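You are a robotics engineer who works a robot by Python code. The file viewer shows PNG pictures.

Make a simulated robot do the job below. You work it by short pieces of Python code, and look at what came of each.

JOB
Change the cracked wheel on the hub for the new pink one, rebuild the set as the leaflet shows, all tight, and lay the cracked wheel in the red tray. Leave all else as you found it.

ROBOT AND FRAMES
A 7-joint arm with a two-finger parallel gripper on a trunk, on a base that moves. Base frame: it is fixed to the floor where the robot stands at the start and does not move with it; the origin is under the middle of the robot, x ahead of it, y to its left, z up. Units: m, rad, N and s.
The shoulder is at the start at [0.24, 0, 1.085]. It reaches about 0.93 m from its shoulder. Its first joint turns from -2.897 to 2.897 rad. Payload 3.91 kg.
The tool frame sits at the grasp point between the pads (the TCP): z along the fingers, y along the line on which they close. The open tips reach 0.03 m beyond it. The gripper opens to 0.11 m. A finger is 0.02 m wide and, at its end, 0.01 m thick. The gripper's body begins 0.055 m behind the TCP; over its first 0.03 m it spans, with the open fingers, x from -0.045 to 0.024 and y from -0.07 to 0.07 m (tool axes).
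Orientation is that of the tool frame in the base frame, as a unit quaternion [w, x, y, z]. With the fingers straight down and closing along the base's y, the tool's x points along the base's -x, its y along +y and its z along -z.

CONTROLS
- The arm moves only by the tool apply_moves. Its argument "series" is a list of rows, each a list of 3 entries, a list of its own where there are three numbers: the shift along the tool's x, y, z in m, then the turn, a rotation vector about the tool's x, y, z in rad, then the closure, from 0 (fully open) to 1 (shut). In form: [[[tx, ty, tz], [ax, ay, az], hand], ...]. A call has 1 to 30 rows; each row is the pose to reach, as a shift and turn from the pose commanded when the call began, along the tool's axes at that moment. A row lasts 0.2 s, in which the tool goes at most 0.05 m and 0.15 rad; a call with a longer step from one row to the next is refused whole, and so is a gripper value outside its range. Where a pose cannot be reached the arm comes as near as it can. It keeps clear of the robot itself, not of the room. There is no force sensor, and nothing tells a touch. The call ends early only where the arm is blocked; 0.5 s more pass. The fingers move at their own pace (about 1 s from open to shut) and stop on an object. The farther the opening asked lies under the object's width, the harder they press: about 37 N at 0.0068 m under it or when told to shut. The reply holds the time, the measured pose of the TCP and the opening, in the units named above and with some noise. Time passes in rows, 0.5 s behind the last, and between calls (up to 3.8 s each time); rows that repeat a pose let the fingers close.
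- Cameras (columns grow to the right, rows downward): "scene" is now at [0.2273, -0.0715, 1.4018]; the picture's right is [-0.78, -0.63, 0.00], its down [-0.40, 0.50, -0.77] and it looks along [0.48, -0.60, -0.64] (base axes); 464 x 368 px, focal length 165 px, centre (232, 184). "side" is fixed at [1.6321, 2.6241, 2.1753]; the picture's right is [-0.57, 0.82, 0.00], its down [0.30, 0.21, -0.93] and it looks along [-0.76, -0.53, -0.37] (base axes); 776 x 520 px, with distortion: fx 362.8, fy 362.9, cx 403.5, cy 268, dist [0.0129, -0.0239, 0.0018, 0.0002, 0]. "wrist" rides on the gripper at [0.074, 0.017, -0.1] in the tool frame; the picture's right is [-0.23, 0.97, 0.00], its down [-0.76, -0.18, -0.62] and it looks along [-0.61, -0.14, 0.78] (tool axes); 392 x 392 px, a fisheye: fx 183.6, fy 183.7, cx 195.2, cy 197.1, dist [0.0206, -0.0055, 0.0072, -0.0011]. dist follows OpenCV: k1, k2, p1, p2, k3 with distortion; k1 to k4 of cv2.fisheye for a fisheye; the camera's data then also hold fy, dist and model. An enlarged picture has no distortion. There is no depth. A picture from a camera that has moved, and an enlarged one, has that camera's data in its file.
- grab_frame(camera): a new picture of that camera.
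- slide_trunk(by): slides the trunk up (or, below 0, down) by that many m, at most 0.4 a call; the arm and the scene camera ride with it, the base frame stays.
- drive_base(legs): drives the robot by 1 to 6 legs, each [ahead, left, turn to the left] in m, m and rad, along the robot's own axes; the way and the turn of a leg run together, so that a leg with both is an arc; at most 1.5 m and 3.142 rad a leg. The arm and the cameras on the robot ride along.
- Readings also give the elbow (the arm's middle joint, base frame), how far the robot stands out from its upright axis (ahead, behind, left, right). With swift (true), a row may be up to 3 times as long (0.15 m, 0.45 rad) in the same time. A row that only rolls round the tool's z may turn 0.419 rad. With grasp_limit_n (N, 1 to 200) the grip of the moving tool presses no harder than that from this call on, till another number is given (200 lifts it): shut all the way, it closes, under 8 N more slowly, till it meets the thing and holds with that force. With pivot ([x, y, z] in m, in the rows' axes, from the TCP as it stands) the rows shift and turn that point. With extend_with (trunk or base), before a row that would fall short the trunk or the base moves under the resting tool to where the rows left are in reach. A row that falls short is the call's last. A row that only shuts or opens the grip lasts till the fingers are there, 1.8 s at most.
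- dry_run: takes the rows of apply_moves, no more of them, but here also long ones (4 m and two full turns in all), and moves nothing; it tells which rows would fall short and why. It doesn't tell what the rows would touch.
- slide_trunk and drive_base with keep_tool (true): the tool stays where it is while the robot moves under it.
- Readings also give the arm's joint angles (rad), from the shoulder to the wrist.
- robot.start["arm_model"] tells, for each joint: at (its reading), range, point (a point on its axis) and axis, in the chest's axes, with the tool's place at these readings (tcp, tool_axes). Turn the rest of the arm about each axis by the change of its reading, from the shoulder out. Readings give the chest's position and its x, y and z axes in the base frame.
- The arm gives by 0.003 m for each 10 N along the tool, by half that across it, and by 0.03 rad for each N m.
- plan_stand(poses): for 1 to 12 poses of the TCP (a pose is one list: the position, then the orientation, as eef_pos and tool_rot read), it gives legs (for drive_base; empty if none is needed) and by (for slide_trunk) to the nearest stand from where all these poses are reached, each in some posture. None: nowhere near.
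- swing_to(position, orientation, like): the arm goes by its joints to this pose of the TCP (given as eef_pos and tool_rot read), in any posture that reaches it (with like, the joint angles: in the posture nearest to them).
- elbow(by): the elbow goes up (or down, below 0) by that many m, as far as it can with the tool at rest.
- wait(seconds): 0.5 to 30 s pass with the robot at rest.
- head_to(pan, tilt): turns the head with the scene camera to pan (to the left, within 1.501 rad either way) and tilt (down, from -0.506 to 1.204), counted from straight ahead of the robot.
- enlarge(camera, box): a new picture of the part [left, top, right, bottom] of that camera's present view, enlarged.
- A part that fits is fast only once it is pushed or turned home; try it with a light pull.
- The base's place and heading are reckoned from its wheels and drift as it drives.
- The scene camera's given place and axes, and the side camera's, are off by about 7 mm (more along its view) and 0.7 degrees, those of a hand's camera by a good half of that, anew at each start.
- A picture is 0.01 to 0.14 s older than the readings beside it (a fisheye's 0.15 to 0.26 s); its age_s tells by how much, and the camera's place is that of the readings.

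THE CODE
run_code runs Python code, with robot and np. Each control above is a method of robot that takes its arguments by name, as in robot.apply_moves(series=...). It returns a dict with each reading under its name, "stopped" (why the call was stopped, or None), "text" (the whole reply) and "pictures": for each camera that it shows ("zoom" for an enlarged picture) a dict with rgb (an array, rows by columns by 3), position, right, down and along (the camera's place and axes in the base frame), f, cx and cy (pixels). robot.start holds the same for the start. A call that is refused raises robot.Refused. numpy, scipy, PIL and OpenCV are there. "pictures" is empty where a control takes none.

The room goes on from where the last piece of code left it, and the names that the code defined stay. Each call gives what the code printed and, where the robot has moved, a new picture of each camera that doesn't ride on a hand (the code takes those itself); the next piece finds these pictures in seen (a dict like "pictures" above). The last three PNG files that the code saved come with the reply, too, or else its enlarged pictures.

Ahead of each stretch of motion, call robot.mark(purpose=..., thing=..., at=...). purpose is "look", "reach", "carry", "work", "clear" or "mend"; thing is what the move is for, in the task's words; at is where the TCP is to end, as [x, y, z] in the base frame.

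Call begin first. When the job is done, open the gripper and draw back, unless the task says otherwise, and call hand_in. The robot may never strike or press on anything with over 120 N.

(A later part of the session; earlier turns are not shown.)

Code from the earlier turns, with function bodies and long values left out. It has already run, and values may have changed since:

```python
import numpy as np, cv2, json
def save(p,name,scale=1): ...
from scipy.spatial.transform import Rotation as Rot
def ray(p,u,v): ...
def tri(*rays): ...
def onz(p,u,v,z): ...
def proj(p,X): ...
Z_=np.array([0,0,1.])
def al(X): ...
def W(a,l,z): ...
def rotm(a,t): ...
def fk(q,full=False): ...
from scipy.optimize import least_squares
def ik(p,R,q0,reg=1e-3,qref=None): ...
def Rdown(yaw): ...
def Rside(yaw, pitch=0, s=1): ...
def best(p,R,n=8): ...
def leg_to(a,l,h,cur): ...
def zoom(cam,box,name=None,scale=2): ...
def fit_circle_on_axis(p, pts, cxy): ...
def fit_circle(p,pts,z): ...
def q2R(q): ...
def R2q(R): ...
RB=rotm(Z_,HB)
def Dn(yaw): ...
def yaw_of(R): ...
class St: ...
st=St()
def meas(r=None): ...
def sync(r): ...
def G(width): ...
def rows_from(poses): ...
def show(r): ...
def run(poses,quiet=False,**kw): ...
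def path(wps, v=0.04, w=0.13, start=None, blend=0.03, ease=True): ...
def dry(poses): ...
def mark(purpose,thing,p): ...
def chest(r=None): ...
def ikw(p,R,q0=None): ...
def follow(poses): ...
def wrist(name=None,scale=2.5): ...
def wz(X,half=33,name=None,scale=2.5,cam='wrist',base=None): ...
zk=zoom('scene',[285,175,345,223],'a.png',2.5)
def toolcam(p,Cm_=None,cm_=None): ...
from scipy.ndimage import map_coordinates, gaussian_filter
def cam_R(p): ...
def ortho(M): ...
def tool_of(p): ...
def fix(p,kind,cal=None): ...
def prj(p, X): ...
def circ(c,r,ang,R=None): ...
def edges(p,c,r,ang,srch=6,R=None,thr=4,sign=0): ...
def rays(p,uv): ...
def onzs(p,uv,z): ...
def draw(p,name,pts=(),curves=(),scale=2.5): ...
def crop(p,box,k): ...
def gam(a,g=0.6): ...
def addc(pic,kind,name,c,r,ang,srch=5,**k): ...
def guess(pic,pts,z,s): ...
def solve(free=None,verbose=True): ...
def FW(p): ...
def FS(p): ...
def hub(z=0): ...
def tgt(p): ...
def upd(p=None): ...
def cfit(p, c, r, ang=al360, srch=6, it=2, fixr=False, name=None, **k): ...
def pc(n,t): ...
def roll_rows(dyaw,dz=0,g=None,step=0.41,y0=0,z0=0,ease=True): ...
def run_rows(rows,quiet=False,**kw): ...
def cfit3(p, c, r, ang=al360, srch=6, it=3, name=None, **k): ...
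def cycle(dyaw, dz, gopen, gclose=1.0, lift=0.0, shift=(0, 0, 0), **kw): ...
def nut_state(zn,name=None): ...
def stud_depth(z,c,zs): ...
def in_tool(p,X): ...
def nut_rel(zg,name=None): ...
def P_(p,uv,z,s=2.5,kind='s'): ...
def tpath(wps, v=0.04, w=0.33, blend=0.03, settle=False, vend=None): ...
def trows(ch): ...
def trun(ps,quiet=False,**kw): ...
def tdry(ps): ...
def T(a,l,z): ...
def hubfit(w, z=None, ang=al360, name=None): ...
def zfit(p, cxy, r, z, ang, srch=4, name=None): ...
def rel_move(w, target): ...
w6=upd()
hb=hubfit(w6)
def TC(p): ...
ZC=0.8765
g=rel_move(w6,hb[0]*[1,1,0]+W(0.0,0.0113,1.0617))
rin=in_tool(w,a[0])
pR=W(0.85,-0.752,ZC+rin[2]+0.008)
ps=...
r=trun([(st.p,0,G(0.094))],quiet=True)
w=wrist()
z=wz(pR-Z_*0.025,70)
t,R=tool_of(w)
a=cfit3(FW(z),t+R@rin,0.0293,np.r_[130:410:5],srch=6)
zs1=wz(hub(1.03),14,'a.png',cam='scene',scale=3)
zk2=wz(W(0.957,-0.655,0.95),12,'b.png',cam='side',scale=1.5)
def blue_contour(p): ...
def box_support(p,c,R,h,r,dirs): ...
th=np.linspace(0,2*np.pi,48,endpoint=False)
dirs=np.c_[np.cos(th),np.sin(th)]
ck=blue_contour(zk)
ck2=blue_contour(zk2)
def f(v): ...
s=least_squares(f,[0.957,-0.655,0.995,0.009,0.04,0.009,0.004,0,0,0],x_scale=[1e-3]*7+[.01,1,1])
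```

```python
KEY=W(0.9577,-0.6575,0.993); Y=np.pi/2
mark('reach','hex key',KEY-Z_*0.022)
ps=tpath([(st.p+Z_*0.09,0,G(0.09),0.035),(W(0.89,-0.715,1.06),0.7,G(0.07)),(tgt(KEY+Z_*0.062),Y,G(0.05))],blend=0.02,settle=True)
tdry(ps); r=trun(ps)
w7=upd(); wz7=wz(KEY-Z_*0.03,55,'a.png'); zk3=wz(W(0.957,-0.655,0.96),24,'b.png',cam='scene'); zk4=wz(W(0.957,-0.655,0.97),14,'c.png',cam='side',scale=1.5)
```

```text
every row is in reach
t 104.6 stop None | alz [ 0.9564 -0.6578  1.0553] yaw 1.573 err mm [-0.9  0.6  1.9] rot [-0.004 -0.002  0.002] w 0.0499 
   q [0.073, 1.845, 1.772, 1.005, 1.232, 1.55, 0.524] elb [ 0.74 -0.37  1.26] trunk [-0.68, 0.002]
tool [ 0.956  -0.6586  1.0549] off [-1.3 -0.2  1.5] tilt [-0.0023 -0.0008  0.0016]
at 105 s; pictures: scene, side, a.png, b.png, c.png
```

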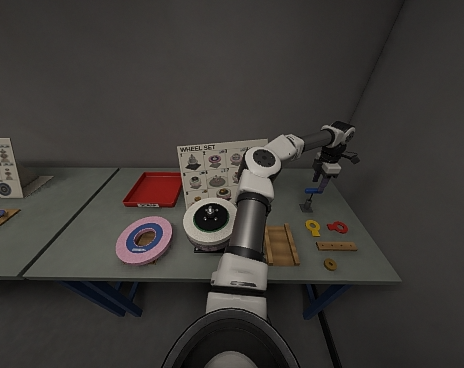

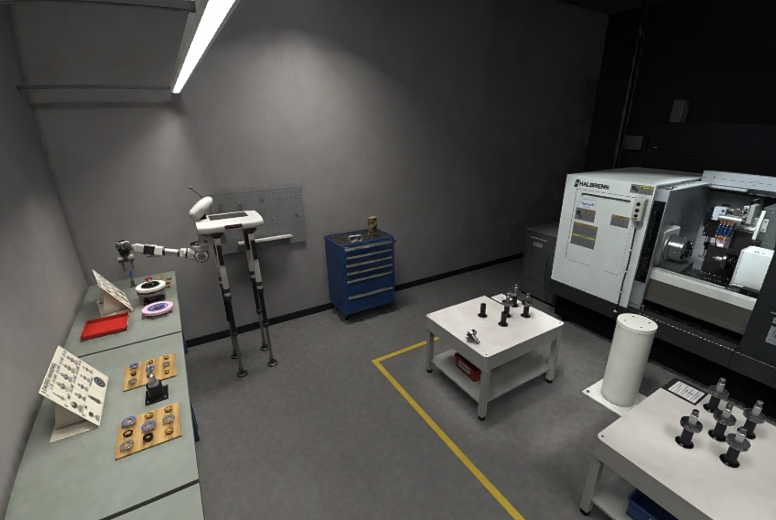

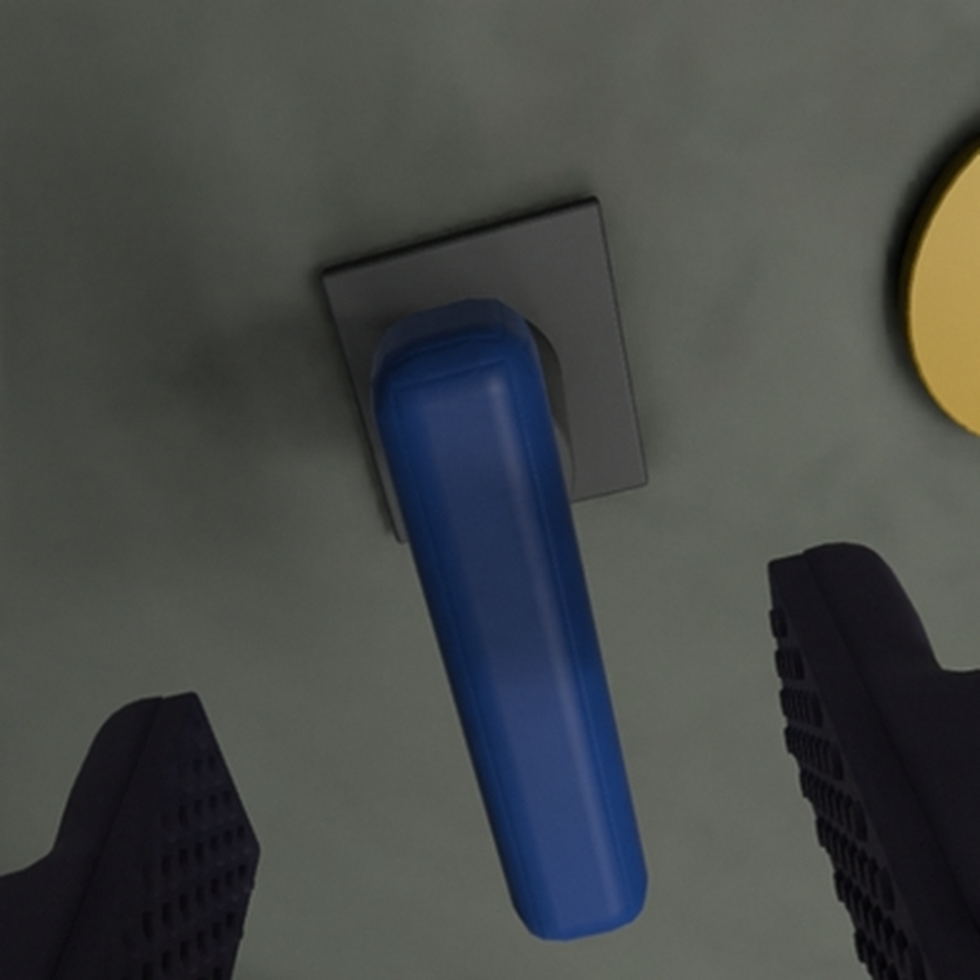

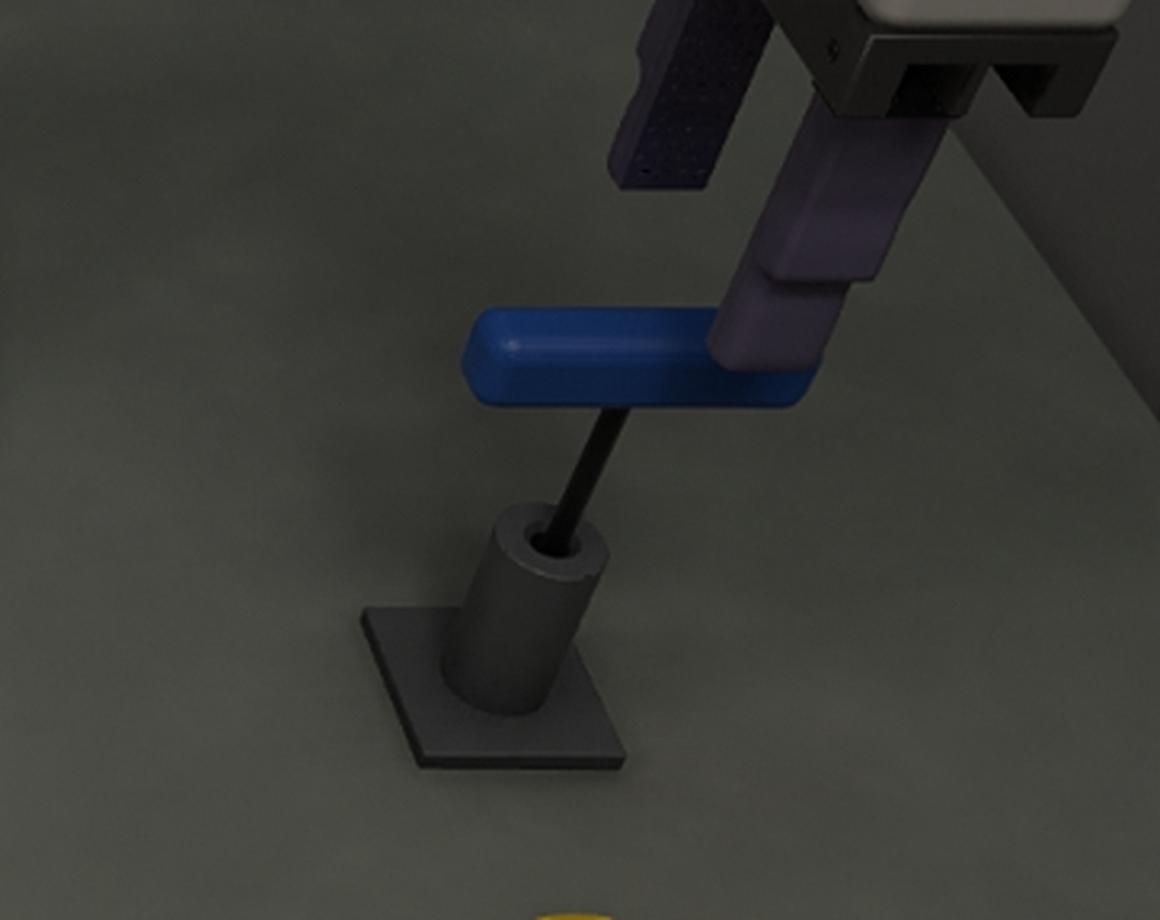

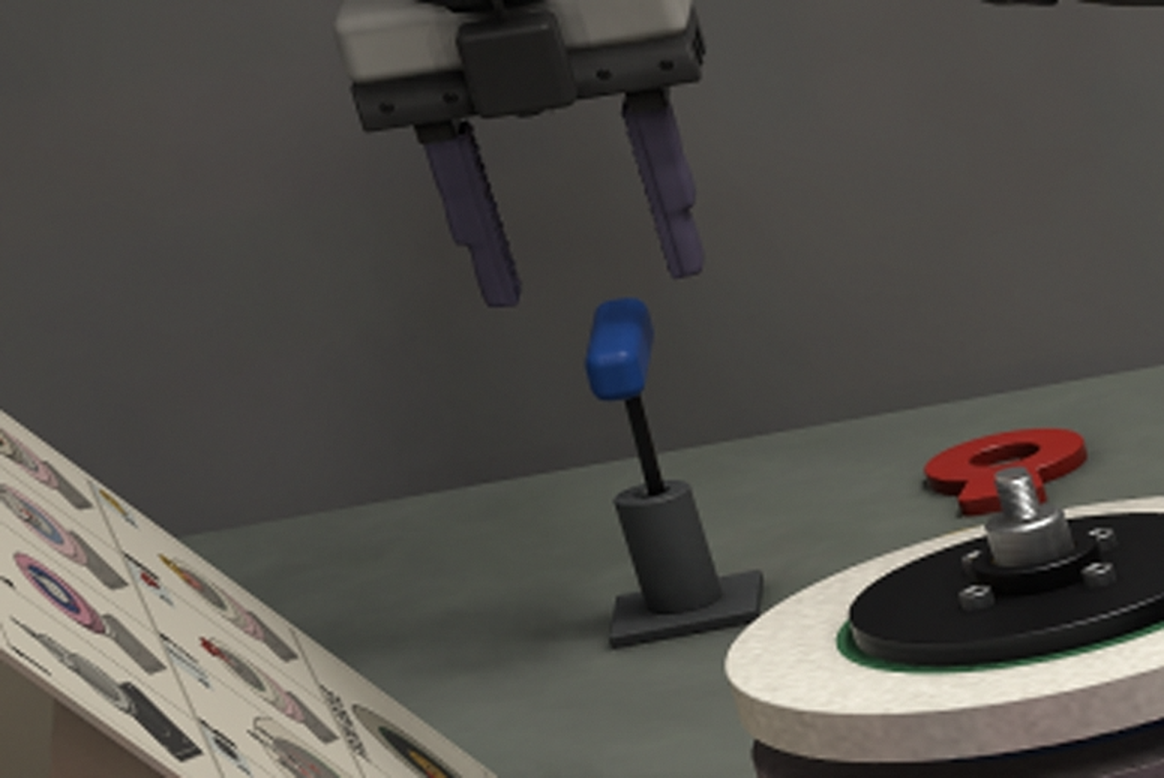

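```python
cw=blue_contour(wz7); cs_=blue_contour(zk3)
print('base corners wrist',[P_(wz7,uv,0.8815,kind='w') for uv in [(323,272),(598,199),(647,484),(398,541)]])
print('base corners scene',[P_(zk3,uv,0.8815) for uv in [(364,608),(421,757),(624,757)]])
t7,R7=tool_of(w7)
print('finger corners scene',[P_(zk3,uv,t7[2]-0.0315)-al(t7) for uv in [(622,189),(706,189)]])
def f(v):
    R=RB@Rot.from_rotvec(v[7:10]).as_matrix(); c=W(*v[:3])
    e1=box_support(FS(zk3),c+W(v[10],v[11],0),R,v[3:6],v[6],dirs)-(cs_@dirs.T).max(0)
    e2=box_support(FW(wz7),c,R,v[3:6],v[6],dirs)-(cw@dirs.T).max(0)
    e3=box_support(zk2,c,R,v[3:6],v[6],dirs)-((ck2+v[12:14])@dirs.T).max(0)
    return np.r_[e1[3:22],e1[26:46]*0.5,e2,e3*0.5,v[10:12]*1000]
s=least_squares(f,[0.957,-0.657,0.993,0.008,0.0375,0.01,0.0045,0,0,0,0,0,-35,-7],x_scale=[1e-3]*7+[.01]*3+[1e-3]*2+[1,1],loss='soft_l1',f_scale=0.5); print(s.x,np.abs(s.fun).mean()); KF=s.x
def line_dir(p,a,b,s):
    (o,d1),(o,d2)=ray(p,a[0]/s,a[1]/s),ray(p,b[0]/s,b[1]/s); n=np.cross(d1,d2); return n/np.linalg.norm(n)
def dark_line(p,a,b,s,hw=10,n=20):
    # centre line of a dark shaft between two points of a picture
    a=np.array(a)/s;b=np.array(b)/s; img=gaussian_filter(p['rgb'].astype(float).mean(2),0.6); t=(b-a)/np.linalg.norm(b-a); nn=np.array([t[1],-t[0]]); ss=np.arange(-hw,hw,0.1); out=[]
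    for x in np.linspace(0,1,n):
        Q=a+(b-a)*x+ss[:,None]*nn-0.5; pr=map_coordinates(img,[Q[:,1],Q[:,0]],order=1); g=np.gradient(pr)
        i,j=np.argmin(g[:len(g)//2]),len(g)//2+np.argmax(g[len(g)//2:]); out.append(a+(b-a)*x+nn*(ss[i]+ss[j])/2)
    out=np.array(out); m=out.mean(0); d=np.linalg.svd(out-m)[2][0]; return m-d*20,m+d*20
a,b=dark_line(zk3,(612,418),(574,497),2.5); n1=line_dir(FS(zk3),a,b,1)
a,b=dark_line(zk4,(634,406),(652,476),1.5); n2=line_dir(zk4,a,b,1)
d=np.cross(n1,n2); d/=d[2]; print('shaft dir',al(d))
```

```text
base corners wrist [array([ 0.9828, -0.6756,  0.8815]), array([ 0.9337, -0.6758,  0.8815]), array([ 0.9336, -0.6257,  0.8815]), array([ 0.9831, -0.6259,  0.8815])]
base corners scene [array([ 0.9828, -0.6306,  0.8815]), array([ 0.9329, -0.6293,  0.8815]), array([ 0.933 , -0.6793,  0.8815])]
finger corners scene [array([ 0.0251,  0.0062, -0.0315]), array([ 0.0251, -0.0131, -0.0315])]
[  0.9541  -0.6504   0.9958   0.0085   0.0375   0.0101   0.005    0.011
   0.0273   0.0061  -0.0003  -0.0042 -30.6246  -9.0773] 0.5893586963342909
shaft dir [-0.0303 -0.0035  1.    ]
at 105 s; pictures: none, as the robot has not moved
```

```python
HOLD=W(0.9583,-0.6507,0)
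g=rel_move(w7,HOLD+Z_*0.9725)
r=trun(tpath([(g+Z_*0.05,Y,G(0.044)),(g,Y,G(0.036))],v=0.025,blend=0.01,settle=True))
w8=upd(); wz8=wz(W(0.957,-0.651,0.975),85,'a.png'); zk5=wz(W(0.957,-0.655,0.96),24,'b.png',cam='scene'); zk6=wz(W(0.957,-0.655,0.97),14,'c.png',cam='side',scale=1.5)
```

```text
t 106.9 stop None | alz [ 0.9595 -0.6496  0.9734] yaw 1.574 err mm [-0.1  1.   2.4] rot [-0.004 -0.002  0.003] w 0.0364 
   q [0.042, 1.744, 1.824, 1.072, 1.295, 1.433, 0.499] elb [ 0.76 -0.35  1.22] trunk [-0.68, 0.002]
tool [ 0.9597 -0.6491  0.975 ] off [0.1 1.4 4. ] tilt [-0.0011 -0.0022  0.0027]
at 107 s; pictures: scene, side, a.png, b.png, c.png
```

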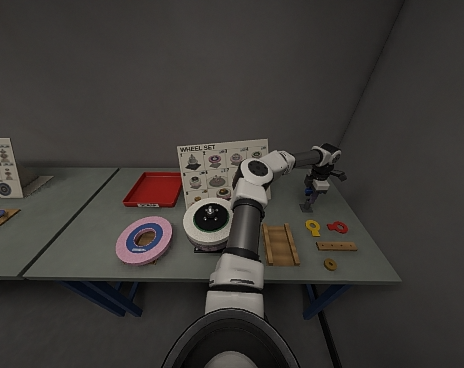

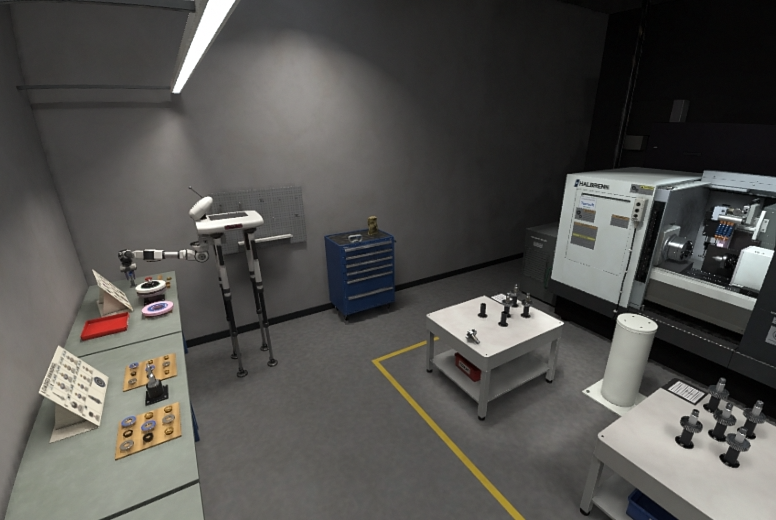

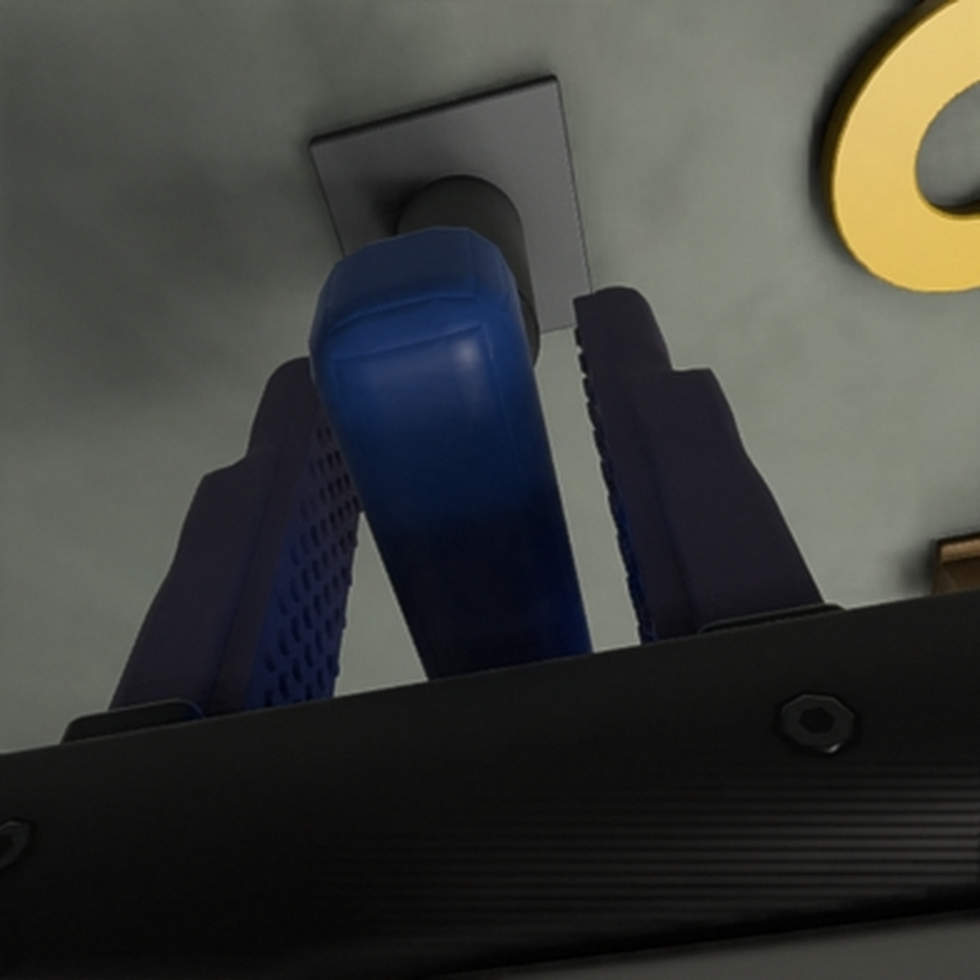

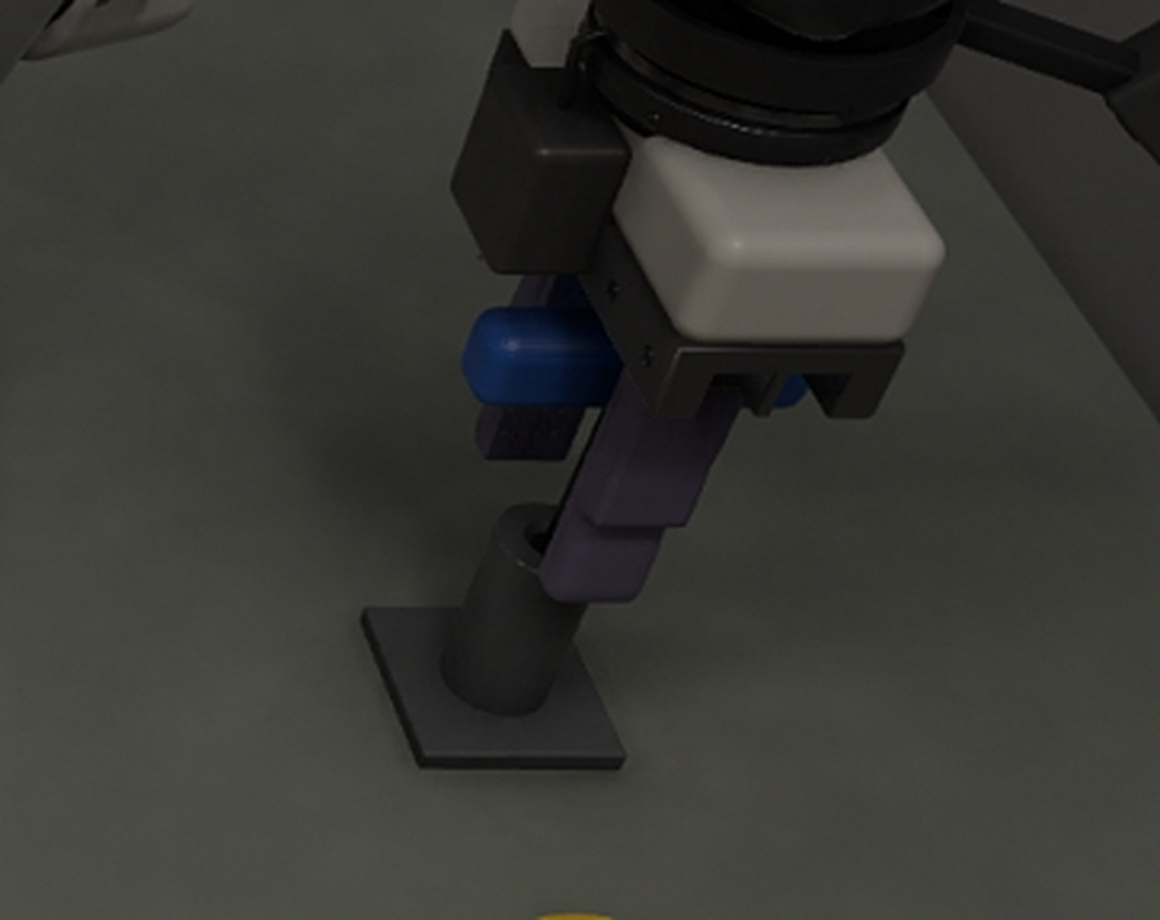

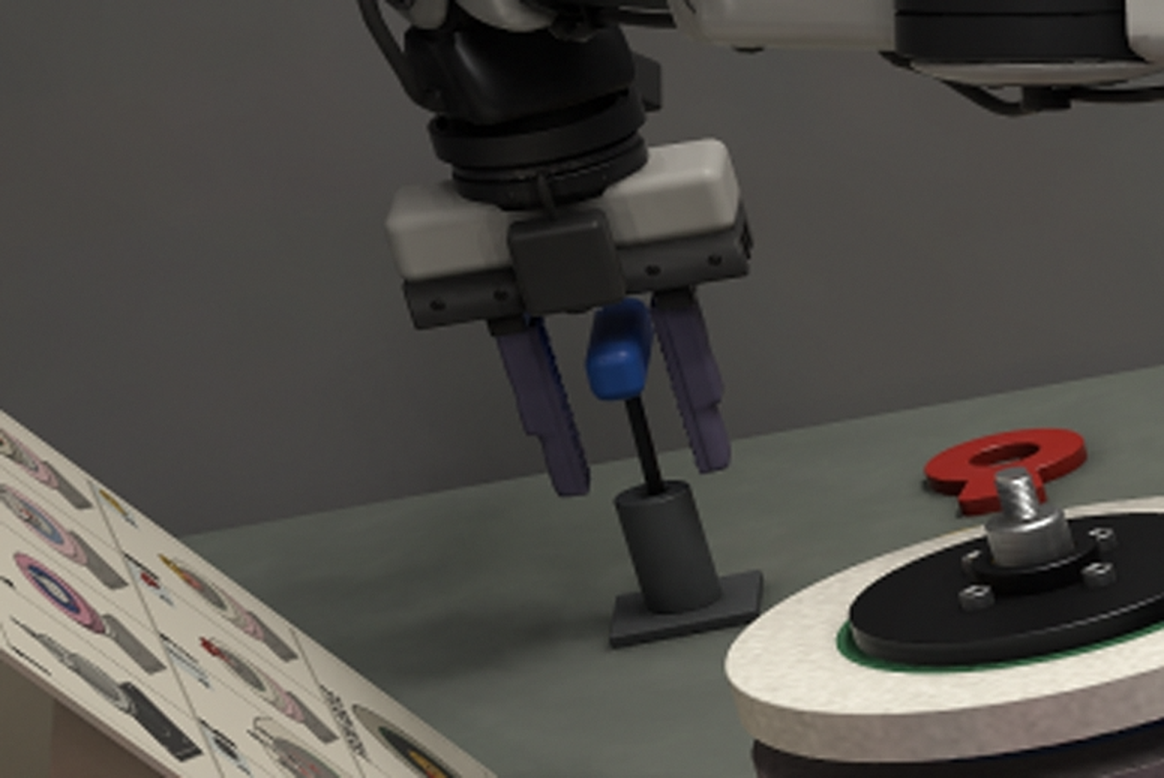

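```python
t8,R8=tool_of(w8)
Q=np.array([P_(wz8,uv,0.8835,kind='w') for uv in [(310,144),(557,78)]]); print(Q,'mid',Q.mean(0)+[0,0.025,0],'len',np.linalg.norm(Q[0]-Q[1]),'tool',al(t8))
for z in (0.8815,0.8835,0.8855):
    Q=np.array([P_(wz8,uv,z,kind='w') for uv in [(310,144),(557,78)]]); print(z,Q.mean(0)+[0,0.025,0],np.linalg.norm(Q[0]-Q[1]))
def blue_contour2(p,thr=6):
    im=gaussian_filter(p['rgb'].astype(float),(0.6,0.6,0)); m=(im[...,2]+4)/(im[...,0]+4)
    up=cv2.resize(m,None,fx=4,fy=4,interpolation=cv2.INTER_CUBIC)
    cs,_=cv2.findContours((up>1.45).astype(np.uint8),cv2.RETR_EXTERNAL,cv2.CHAIN_APPROX_NONE)
    c=max(cs,key=cv2.contourArea)[:,0].astype(float); return (c+0.5)/4
c8=blue_contour2(wz8); c8=c8[(c8[:,1]<150)]
dsel=dirs[(dirs[:,1]<-0.05)]
def f(v):
    R=RB@Rot.from_rotvec([v[3],-0.03,v[4]]).as_matrix(); c=W(*v[:3])
    e=box_support(FW(wz8),c,R,KF[3:6],KF[6],dsel)-(c8@dsel.T).max(0)
    return np.r_[e,v[3]/0.01,v[4]/0.01]
s=least_squares(f,[0.955,-0.65,0.995,0,0],x_scale=[1e-3]*3+[.01]*2,loss='soft_l1'); print(s.x,np.abs(s.fun).mean(),'in tool',in_tool(w8,W(*s.x[:3])))
print('finger corners scene',[P_(zk5,uv,t8[2]-0.0315)-al(t8) for uv in [(487,459),(565,459)]])
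print('holder scene',P_(zk5,(364,608),0.8815),P_(zk5,(421,757),0.8815),P_(zk5,(624,757),0.8815))
```

```text
[[ 0.9847 -0.6749  0.8835]
 [ 0.9354 -0.6754  0.8835]] mid [ 0.9601 -0.6502  0.8835] len 0.04924693738672163 tool [ 0.9597 -0.6491  0.975 ]
0.8815 [ 0.9602 -0.6498  0.8815] 0.04977328204396768
0.8835 [ 0.9601 -0.6502  0.8835] 0.04924693738672163
0.8855 [ 0.9599 -0.6506  0.8855] 0.04872059272947559
[ 0.9577 -0.6509  0.9971  0.0012 -0.053 ] 0.5990761056103235 in tool [ 0.0018  0.002  -0.0221]
finger corners scene [array([ 0.0148,  0.0071, -0.0315]), array([ 0.0148, -0.0119, -0.0315])]
holder scene [ 0.9828 -0.6306  0.8815] [ 0.9329 -0.6293  0.8815] [ 0.933  -0.6793  0.8815]
at 107 s; pictures: none, as the robot has not moved
```

```python
g=st.p+W(0.0003,-0.001,-0.002)
r=trun([(g,Y,st.g),(g,Y,1.0)])
KG=(st.p.copy(),st.yaw)
w=upd(); wzg=wz(W(0.957,-0.651,0.975),85,'a.png')
mark('carry','hex key',hub(1.13))
r=trun(tpath([(g+Z_*0.02,Y,1,0.012),(g+Z_*0.085,Y,1,0.025)],blend=0,settle=True))
w9=upd(); t9,R9=tool_of(w9); wz9=wz(t9-Z_*0.08,33,'b.png'); zk7=wz(t9-Z_*0.06,24,'c.png',cam='scene'); zk8=wz(t9-Z_*0.04,14,cam='side')
```

```text
t 107.8 stop None | alz [ 0.9597 -0.6507  0.9708] yaw 1.574 err mm [-0.2  0.8  1.8] rot [-0.004 -0.002  0.003] w 0.0172 
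   q [0.047, 1.738, 1.826, 1.063, 1.297, 1.431, 0.503] elb [ 0.76 -0.35  1.22] trunk [-0.68, 0.002]
tool [ 0.9606 -0.6508  0.9725] off [0.7 0.7 3.5] tilt [-0.0021 -0.0013  0.0033]
t 109.6 stop None | alz [ 0.958  -0.6526  1.0566] yaw 1.574 err mm [-1.9 -1.1  2.6] rot [-0.004 -0.002  0.003] w 0.0172 
   q [0.059, 1.841, 1.763, 1.011, 1.239, 1.553, 0.531] elb [ 0.75 -0.36  1.26] trunk [-0.68, 0.002]
tool [ 0.9605 -0.652   1.0563] off [ 0.6 -0.5  2.3] tilt [-0.0006 -0.0011  0.0029]
at 110 s; pictures: scene, side, a.png, b.png, c.png
```

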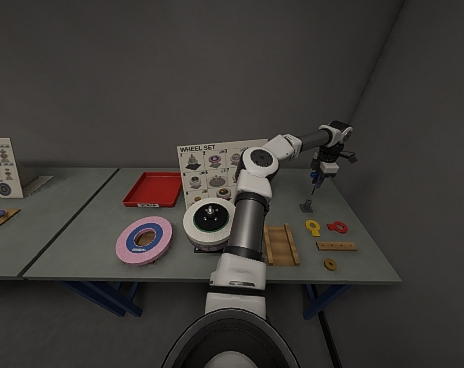

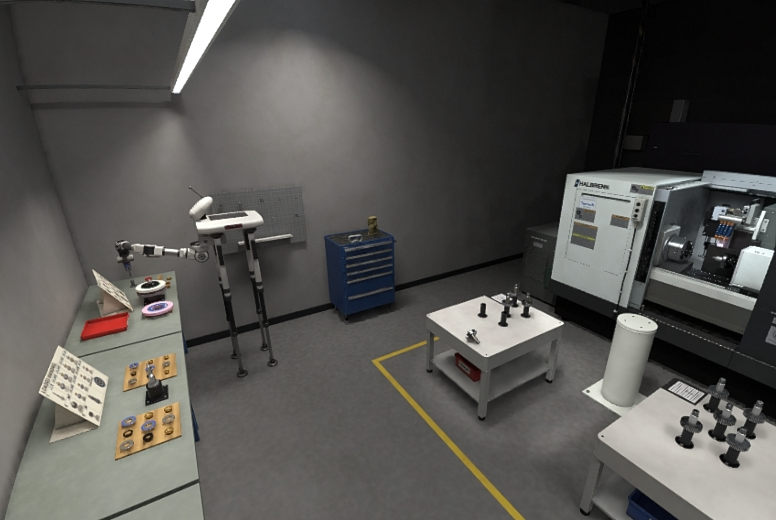

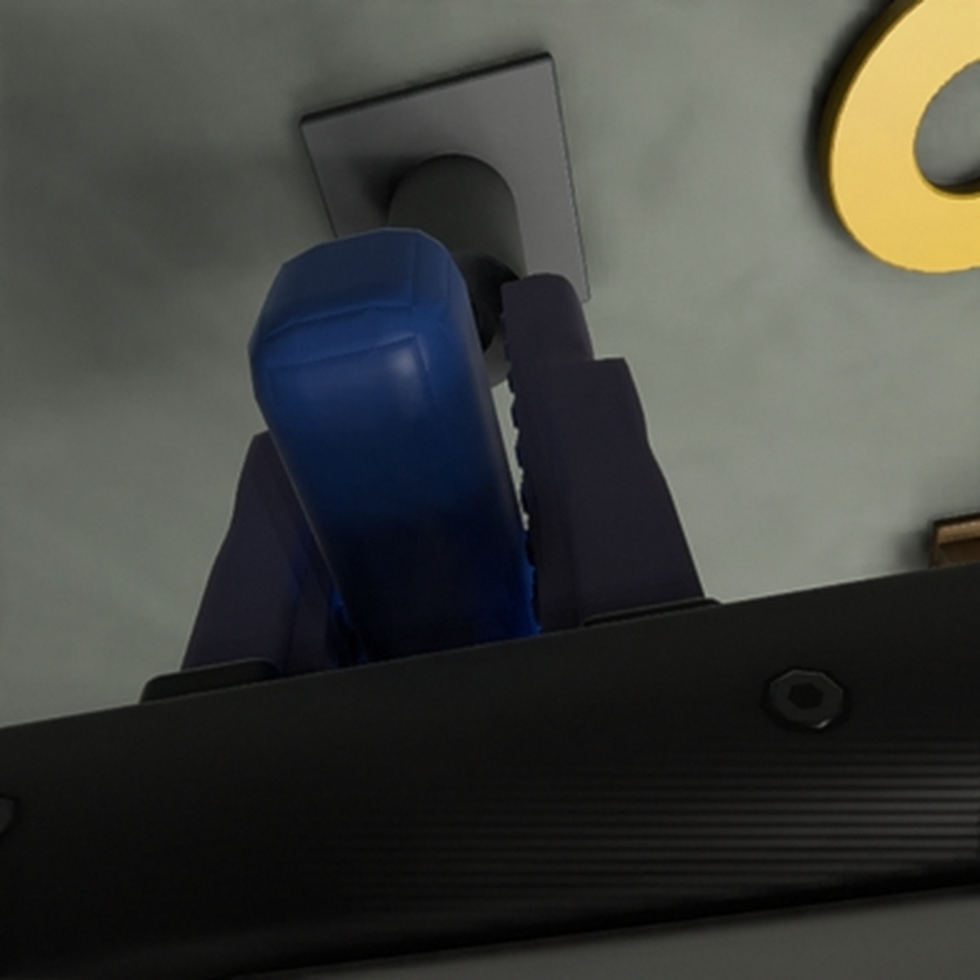

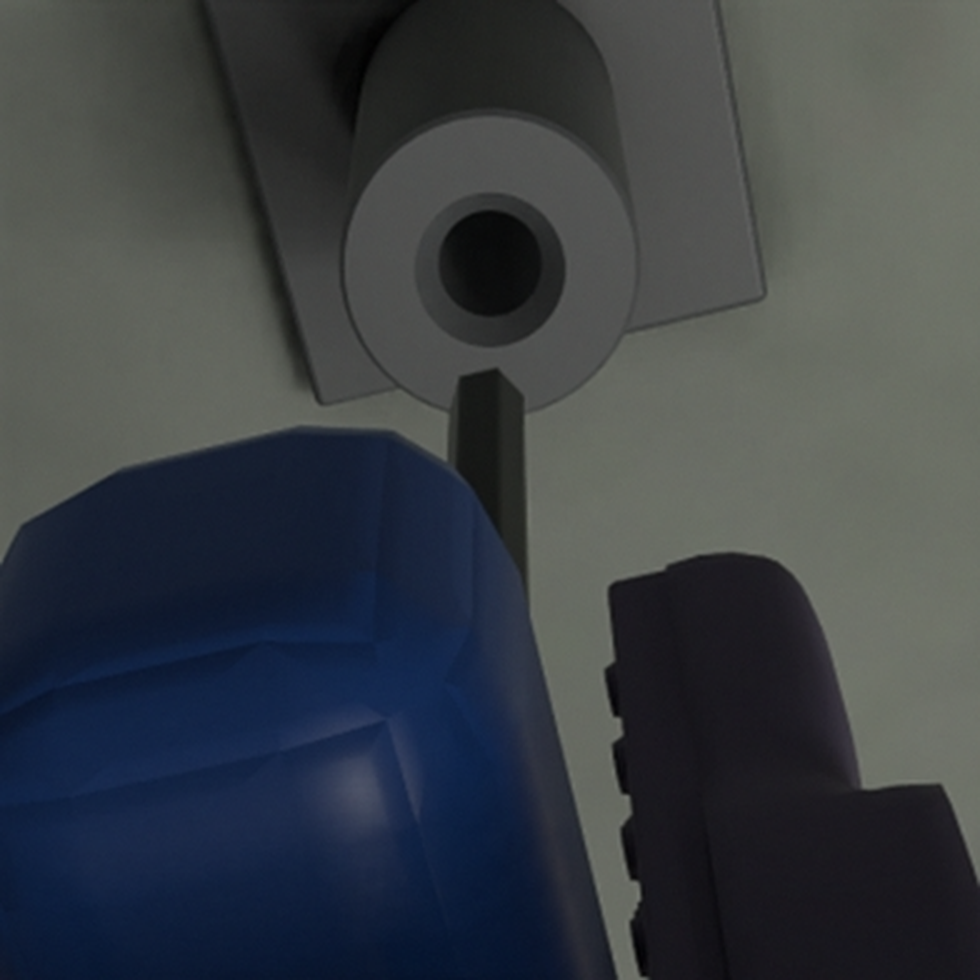

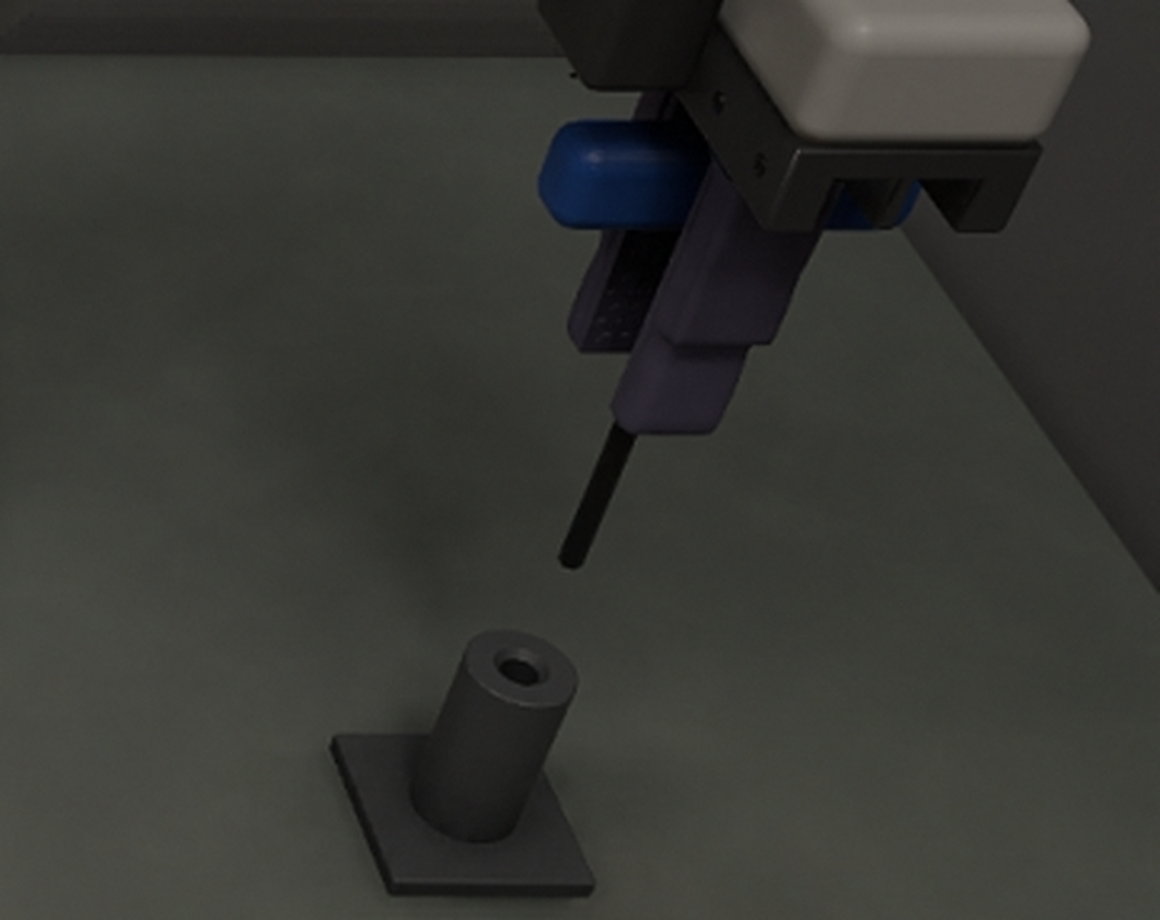

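```python
ht=cfit(FW(wz9),W(0.9605,-0.6505,0.9325),0.0065,srch=10,it=3); pc('holder mouth',ht)
ho=cfit(FW(wz9),W(0.9605,-0.6505,0.9325),0.013,srch=8,it=3); pc('holder top',ho)
print('scene mouth',P_(zk7,(521,666),0.9325),'scene base',(P_(zk7,(333,737),0.8815)+P_(zk7,(594,884),0.8815))/2, [P_(zk7,(521,666),z) for z in (0.930,0.935)])
dS=ht[0]-W(*P_(zk7,(521,666),0.9325))
o,d=ray(FS(zk7),571/2.5,560/2.5)
X,e=tri((o+dS,d),ray(FW(wz9),487/2.5,403.5/2.5)); print('tip',al(X),e,'in tool',in_tool(w9,X))
for L in (0.084,0.087,0.09):
    V=onzs(TC(wz9),np.array([(450,411),(459,378),(498,368),(524,396)])/2.5,L); print(L,V[:,:2].round(4).tolist(),(V[0]+V[3])/2)
```

```text
holder mouth [ 0.9597 -0.6506  0.9325] r 0.0066 res 0.01mm n 60
holder top [ 0.9597 -0.6504  0.9325] r 0.0128 res 0.10mm n 55
scene mouth [ 0.9578 -0.6548  0.9325] scene base [ 0.9573 -0.6545  0.8815] [array([ 0.9602, -0.6564,  0.93  ]), array([ 0.9553, -0.6532,  0.935 ])]
tip [ 0.9599 -0.652   0.9679] [4.714063060476828e-05, 4.714063060477023e-05] in tool [-0.0001  0.0007  0.0884]
0.084 [[0.0016, -0.0017], [0.0038, -0.0005], [0.0039, 0.0024], [0.0014, 0.0038]] [0.0015 0.001  0.084 ]
0.087 [[0.0005, -0.002], [0.0028, -0.0008], [0.0028, 0.0022], [0.0003, 0.0036]] [0.0004 0.0008 0.087 ]
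0.09 [[-0.0006, -0.0023], [0.0017, -0.001], [0.0018, 0.002], [-0.0007, 0.0034]] [-0.0006  0.0006  0.09  ]
at 110 s; pictures: none, as the robot has not moved
```

```python
KT=np.array([-0.0001,0.0007,0.0884])
SC={'FR':(-0.0191,-0.0191),'BL':(0.0191,0.0191),'FL':(-0.0191,0.0191),'BR':(0.0191,-0.0191)}
HC=np.array([0.7975,-0.2225])   # hub axis in commanded coordinates
def scr(n,z): return W(HC[0]+SC[n][0],HC[1]+SC[n][1],z)
Y0=np.pi/2-2*np.pi/3
pa=scr('FR',1.0243+0.0884+0.016)
ps=tpath([(W(0.90,-0.58,1.13),1.1,1),(W(0.80,-0.36,1.165),0.1,1),(pa+Z_*0.025,Y0,1),(pa,Y0,1,0.015)],blend=0.02,settle=True)
tdry(ps); mark('carry','hex key to the front right screw',pa)
r=trun(ps)
wa=upd(); wza=wz(scr('FR',1.0243),16,'a.png'); wzb=wz(hub(1.02),60,'b.png'); zsa=wz(hub(1.035),14,'c.png',cam='scene',scale=2.5)
```

```text
every row is in reach
t 113.7 stop None | alz [ 0.7786 -0.2439  1.1292] yaw -0.526 err mm [ 0.2 -2.3  0.5] rot [-0.    -0.004 -0.002] w 0.0172 
   q [-1.244, 1.756, 1.194, 2.11, 1.215, 1.787, 2.731] elb [0.55 0.02 1.24] trunk [-0.68, 0.002]
tool [ 0.7784 -0.241   1.1305] off [-0.   0.6  1.8] tilt [ 0.0002 -0.0039 -0.0026]
at 114 s; pictures: scene, side, a.png, b.png, c.png
```

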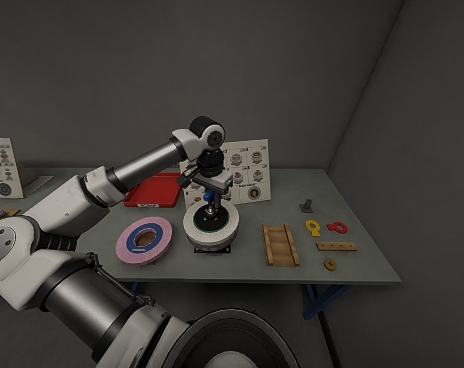

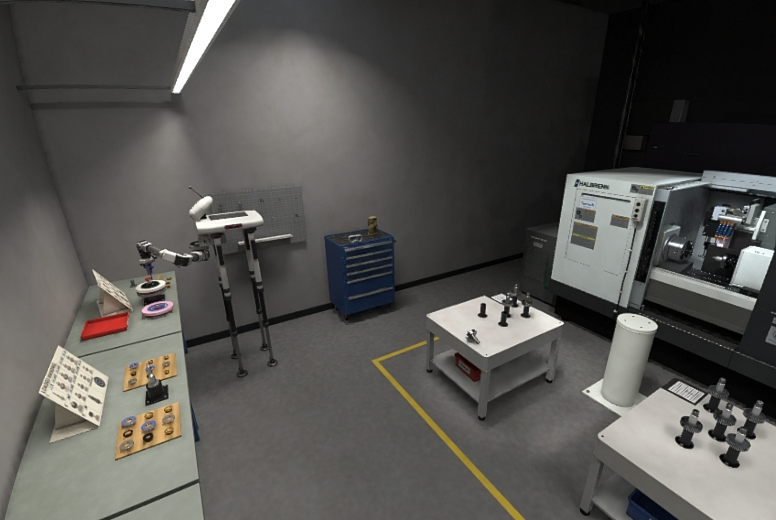

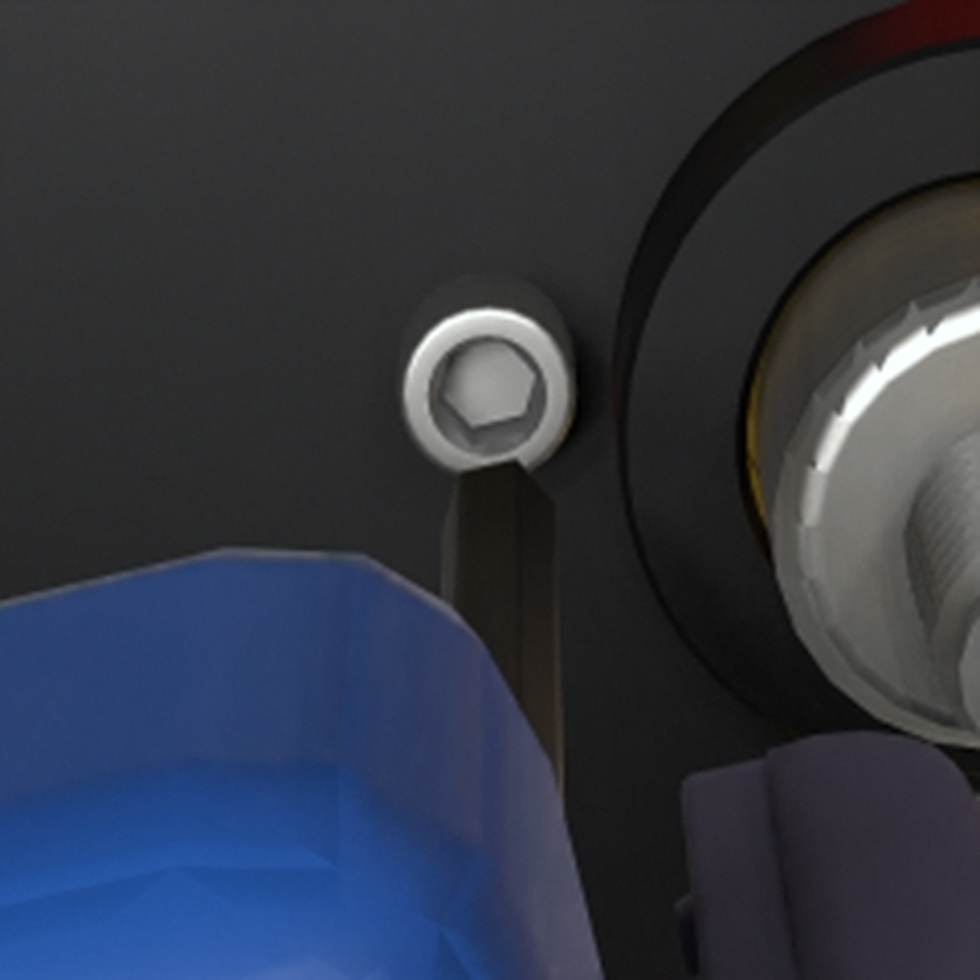

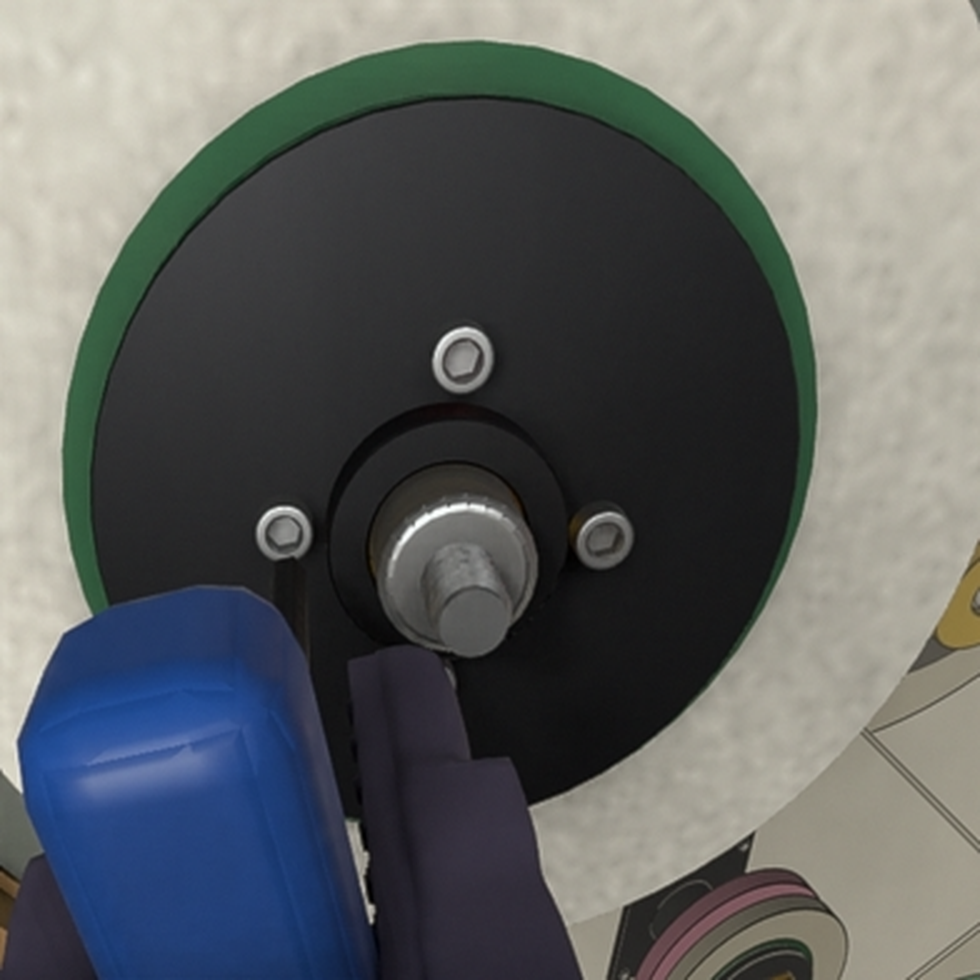

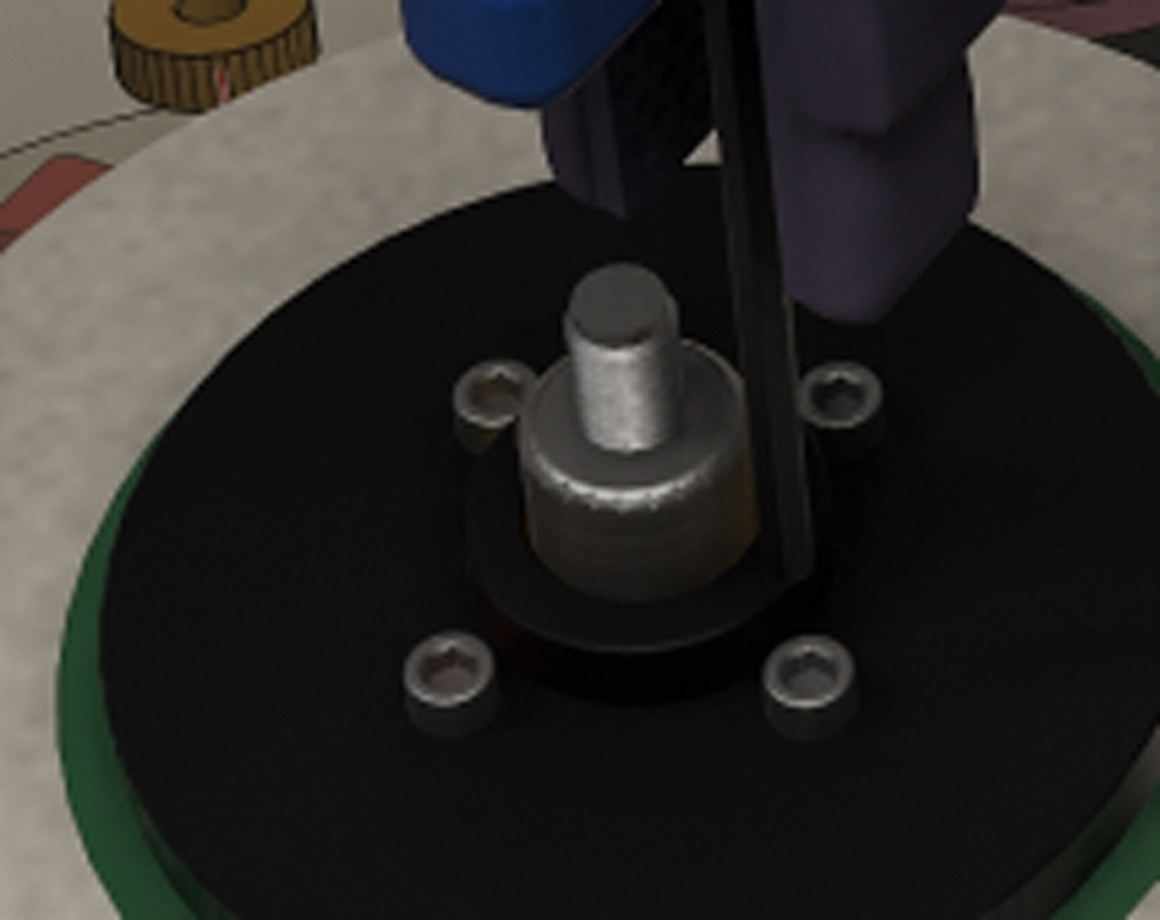

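```python
def flangefit(z=None,name=None):
    z=z or wz(hub(1.02),62); cam=al(np.array(z['position'])-hub()); a0=np.degrees(np.arctan2(cam[1],cam[0]))
    return cfit3(FW(z),hub(1.0183),0.06,a0+np.arange(-120,121,4),srch=6,name=name)
fa=flangefit(wzb,'b.png'); pc('flange',fa); pc('white',hubfit(wa))
zh=fa[0][2]+0.006
for n in ('FR','FL','BL'):
    c0=fa[0]+W(*SC[n],0.006); p=wza if n=='FR' else wz(c0,16)
    a=cfit(FW(p),c0,0.0033,srch=8,it=3,sign=1,name='a.png' if n=='FR' else None); print(n,al(a[0]-fa[0]),a[1:],in_tool(wa,a[0]))
V=onzs(TC(wza),np.array([(443,522),(460,472),(517,460),(554,503)])/2.5,0.0884); print('tip',(V[0]+V[3])/2,V)
V=np.array([al(x) for x in onzs(FW(wza),np.array([(441,397),(474,429),(525,417),(535,379)])/2.5,zh-0.003)]); print(V, np.degrees(np.arctan2(*(V[3]-V[0])[:2][::-1])))
ta,Ra=tool_of(wa); tip=ta+Ra@KT; print('tip',al(tip),'zh',zh)
print('scene: tip',P_(zsa,(797,570),tip[2]),'socket',P_(zsa,(807,671),zh))
```

```text
flange [ 0.7981 -0.2221  1.0171] r 0.0600 res 0.08mm n 50
white [ 0.7982 -0.2223  1.0075] r 0.1000 res 0.08mm n 51
FR [-0.0189 -0.0192  0.006 ] (np.float64(0.0032778850276690497), 1.0696588539261306e-05, 60) [-0.0004 -0.0001  0.1074]
FL [-0.0191  0.0191  0.006 ] (np.float64(0.003276816451693749), 6.693116749788329e-06, 60) [0.019  0.0329 0.1074]
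BL [0.0183 0.0196 0.006 ] (np.float64(0.0034543335451031167), 0.00011990724972873231, 47) [-0.0131  0.0522  0.1076]
tip [-0.0001  0.0005  0.0884] [[ 0.0001 -0.0024  0.0884]
 [ 0.0024 -0.0009  0.0884]
 [ 0.0023  0.002   0.0884]
 [-0.0003  0.0033  0.0884]]
[[ 0.7781 -0.2439  1.0201]
 [ 0.7807 -0.2438  1.0201]
 [ 0.7822 -0.2413  1.0201]
 [ 0.781  -0.2394  1.0201]] 57.13433512654714
tip [ 0.7792 -0.2404  1.0421] zh 1.0230691417611317
scene: tip [ 0.7798 -0.2412  1.0421] socket [ 0.7817 -0.2408  1.0231]
at 114 s; pictures: b.png, a.png
```

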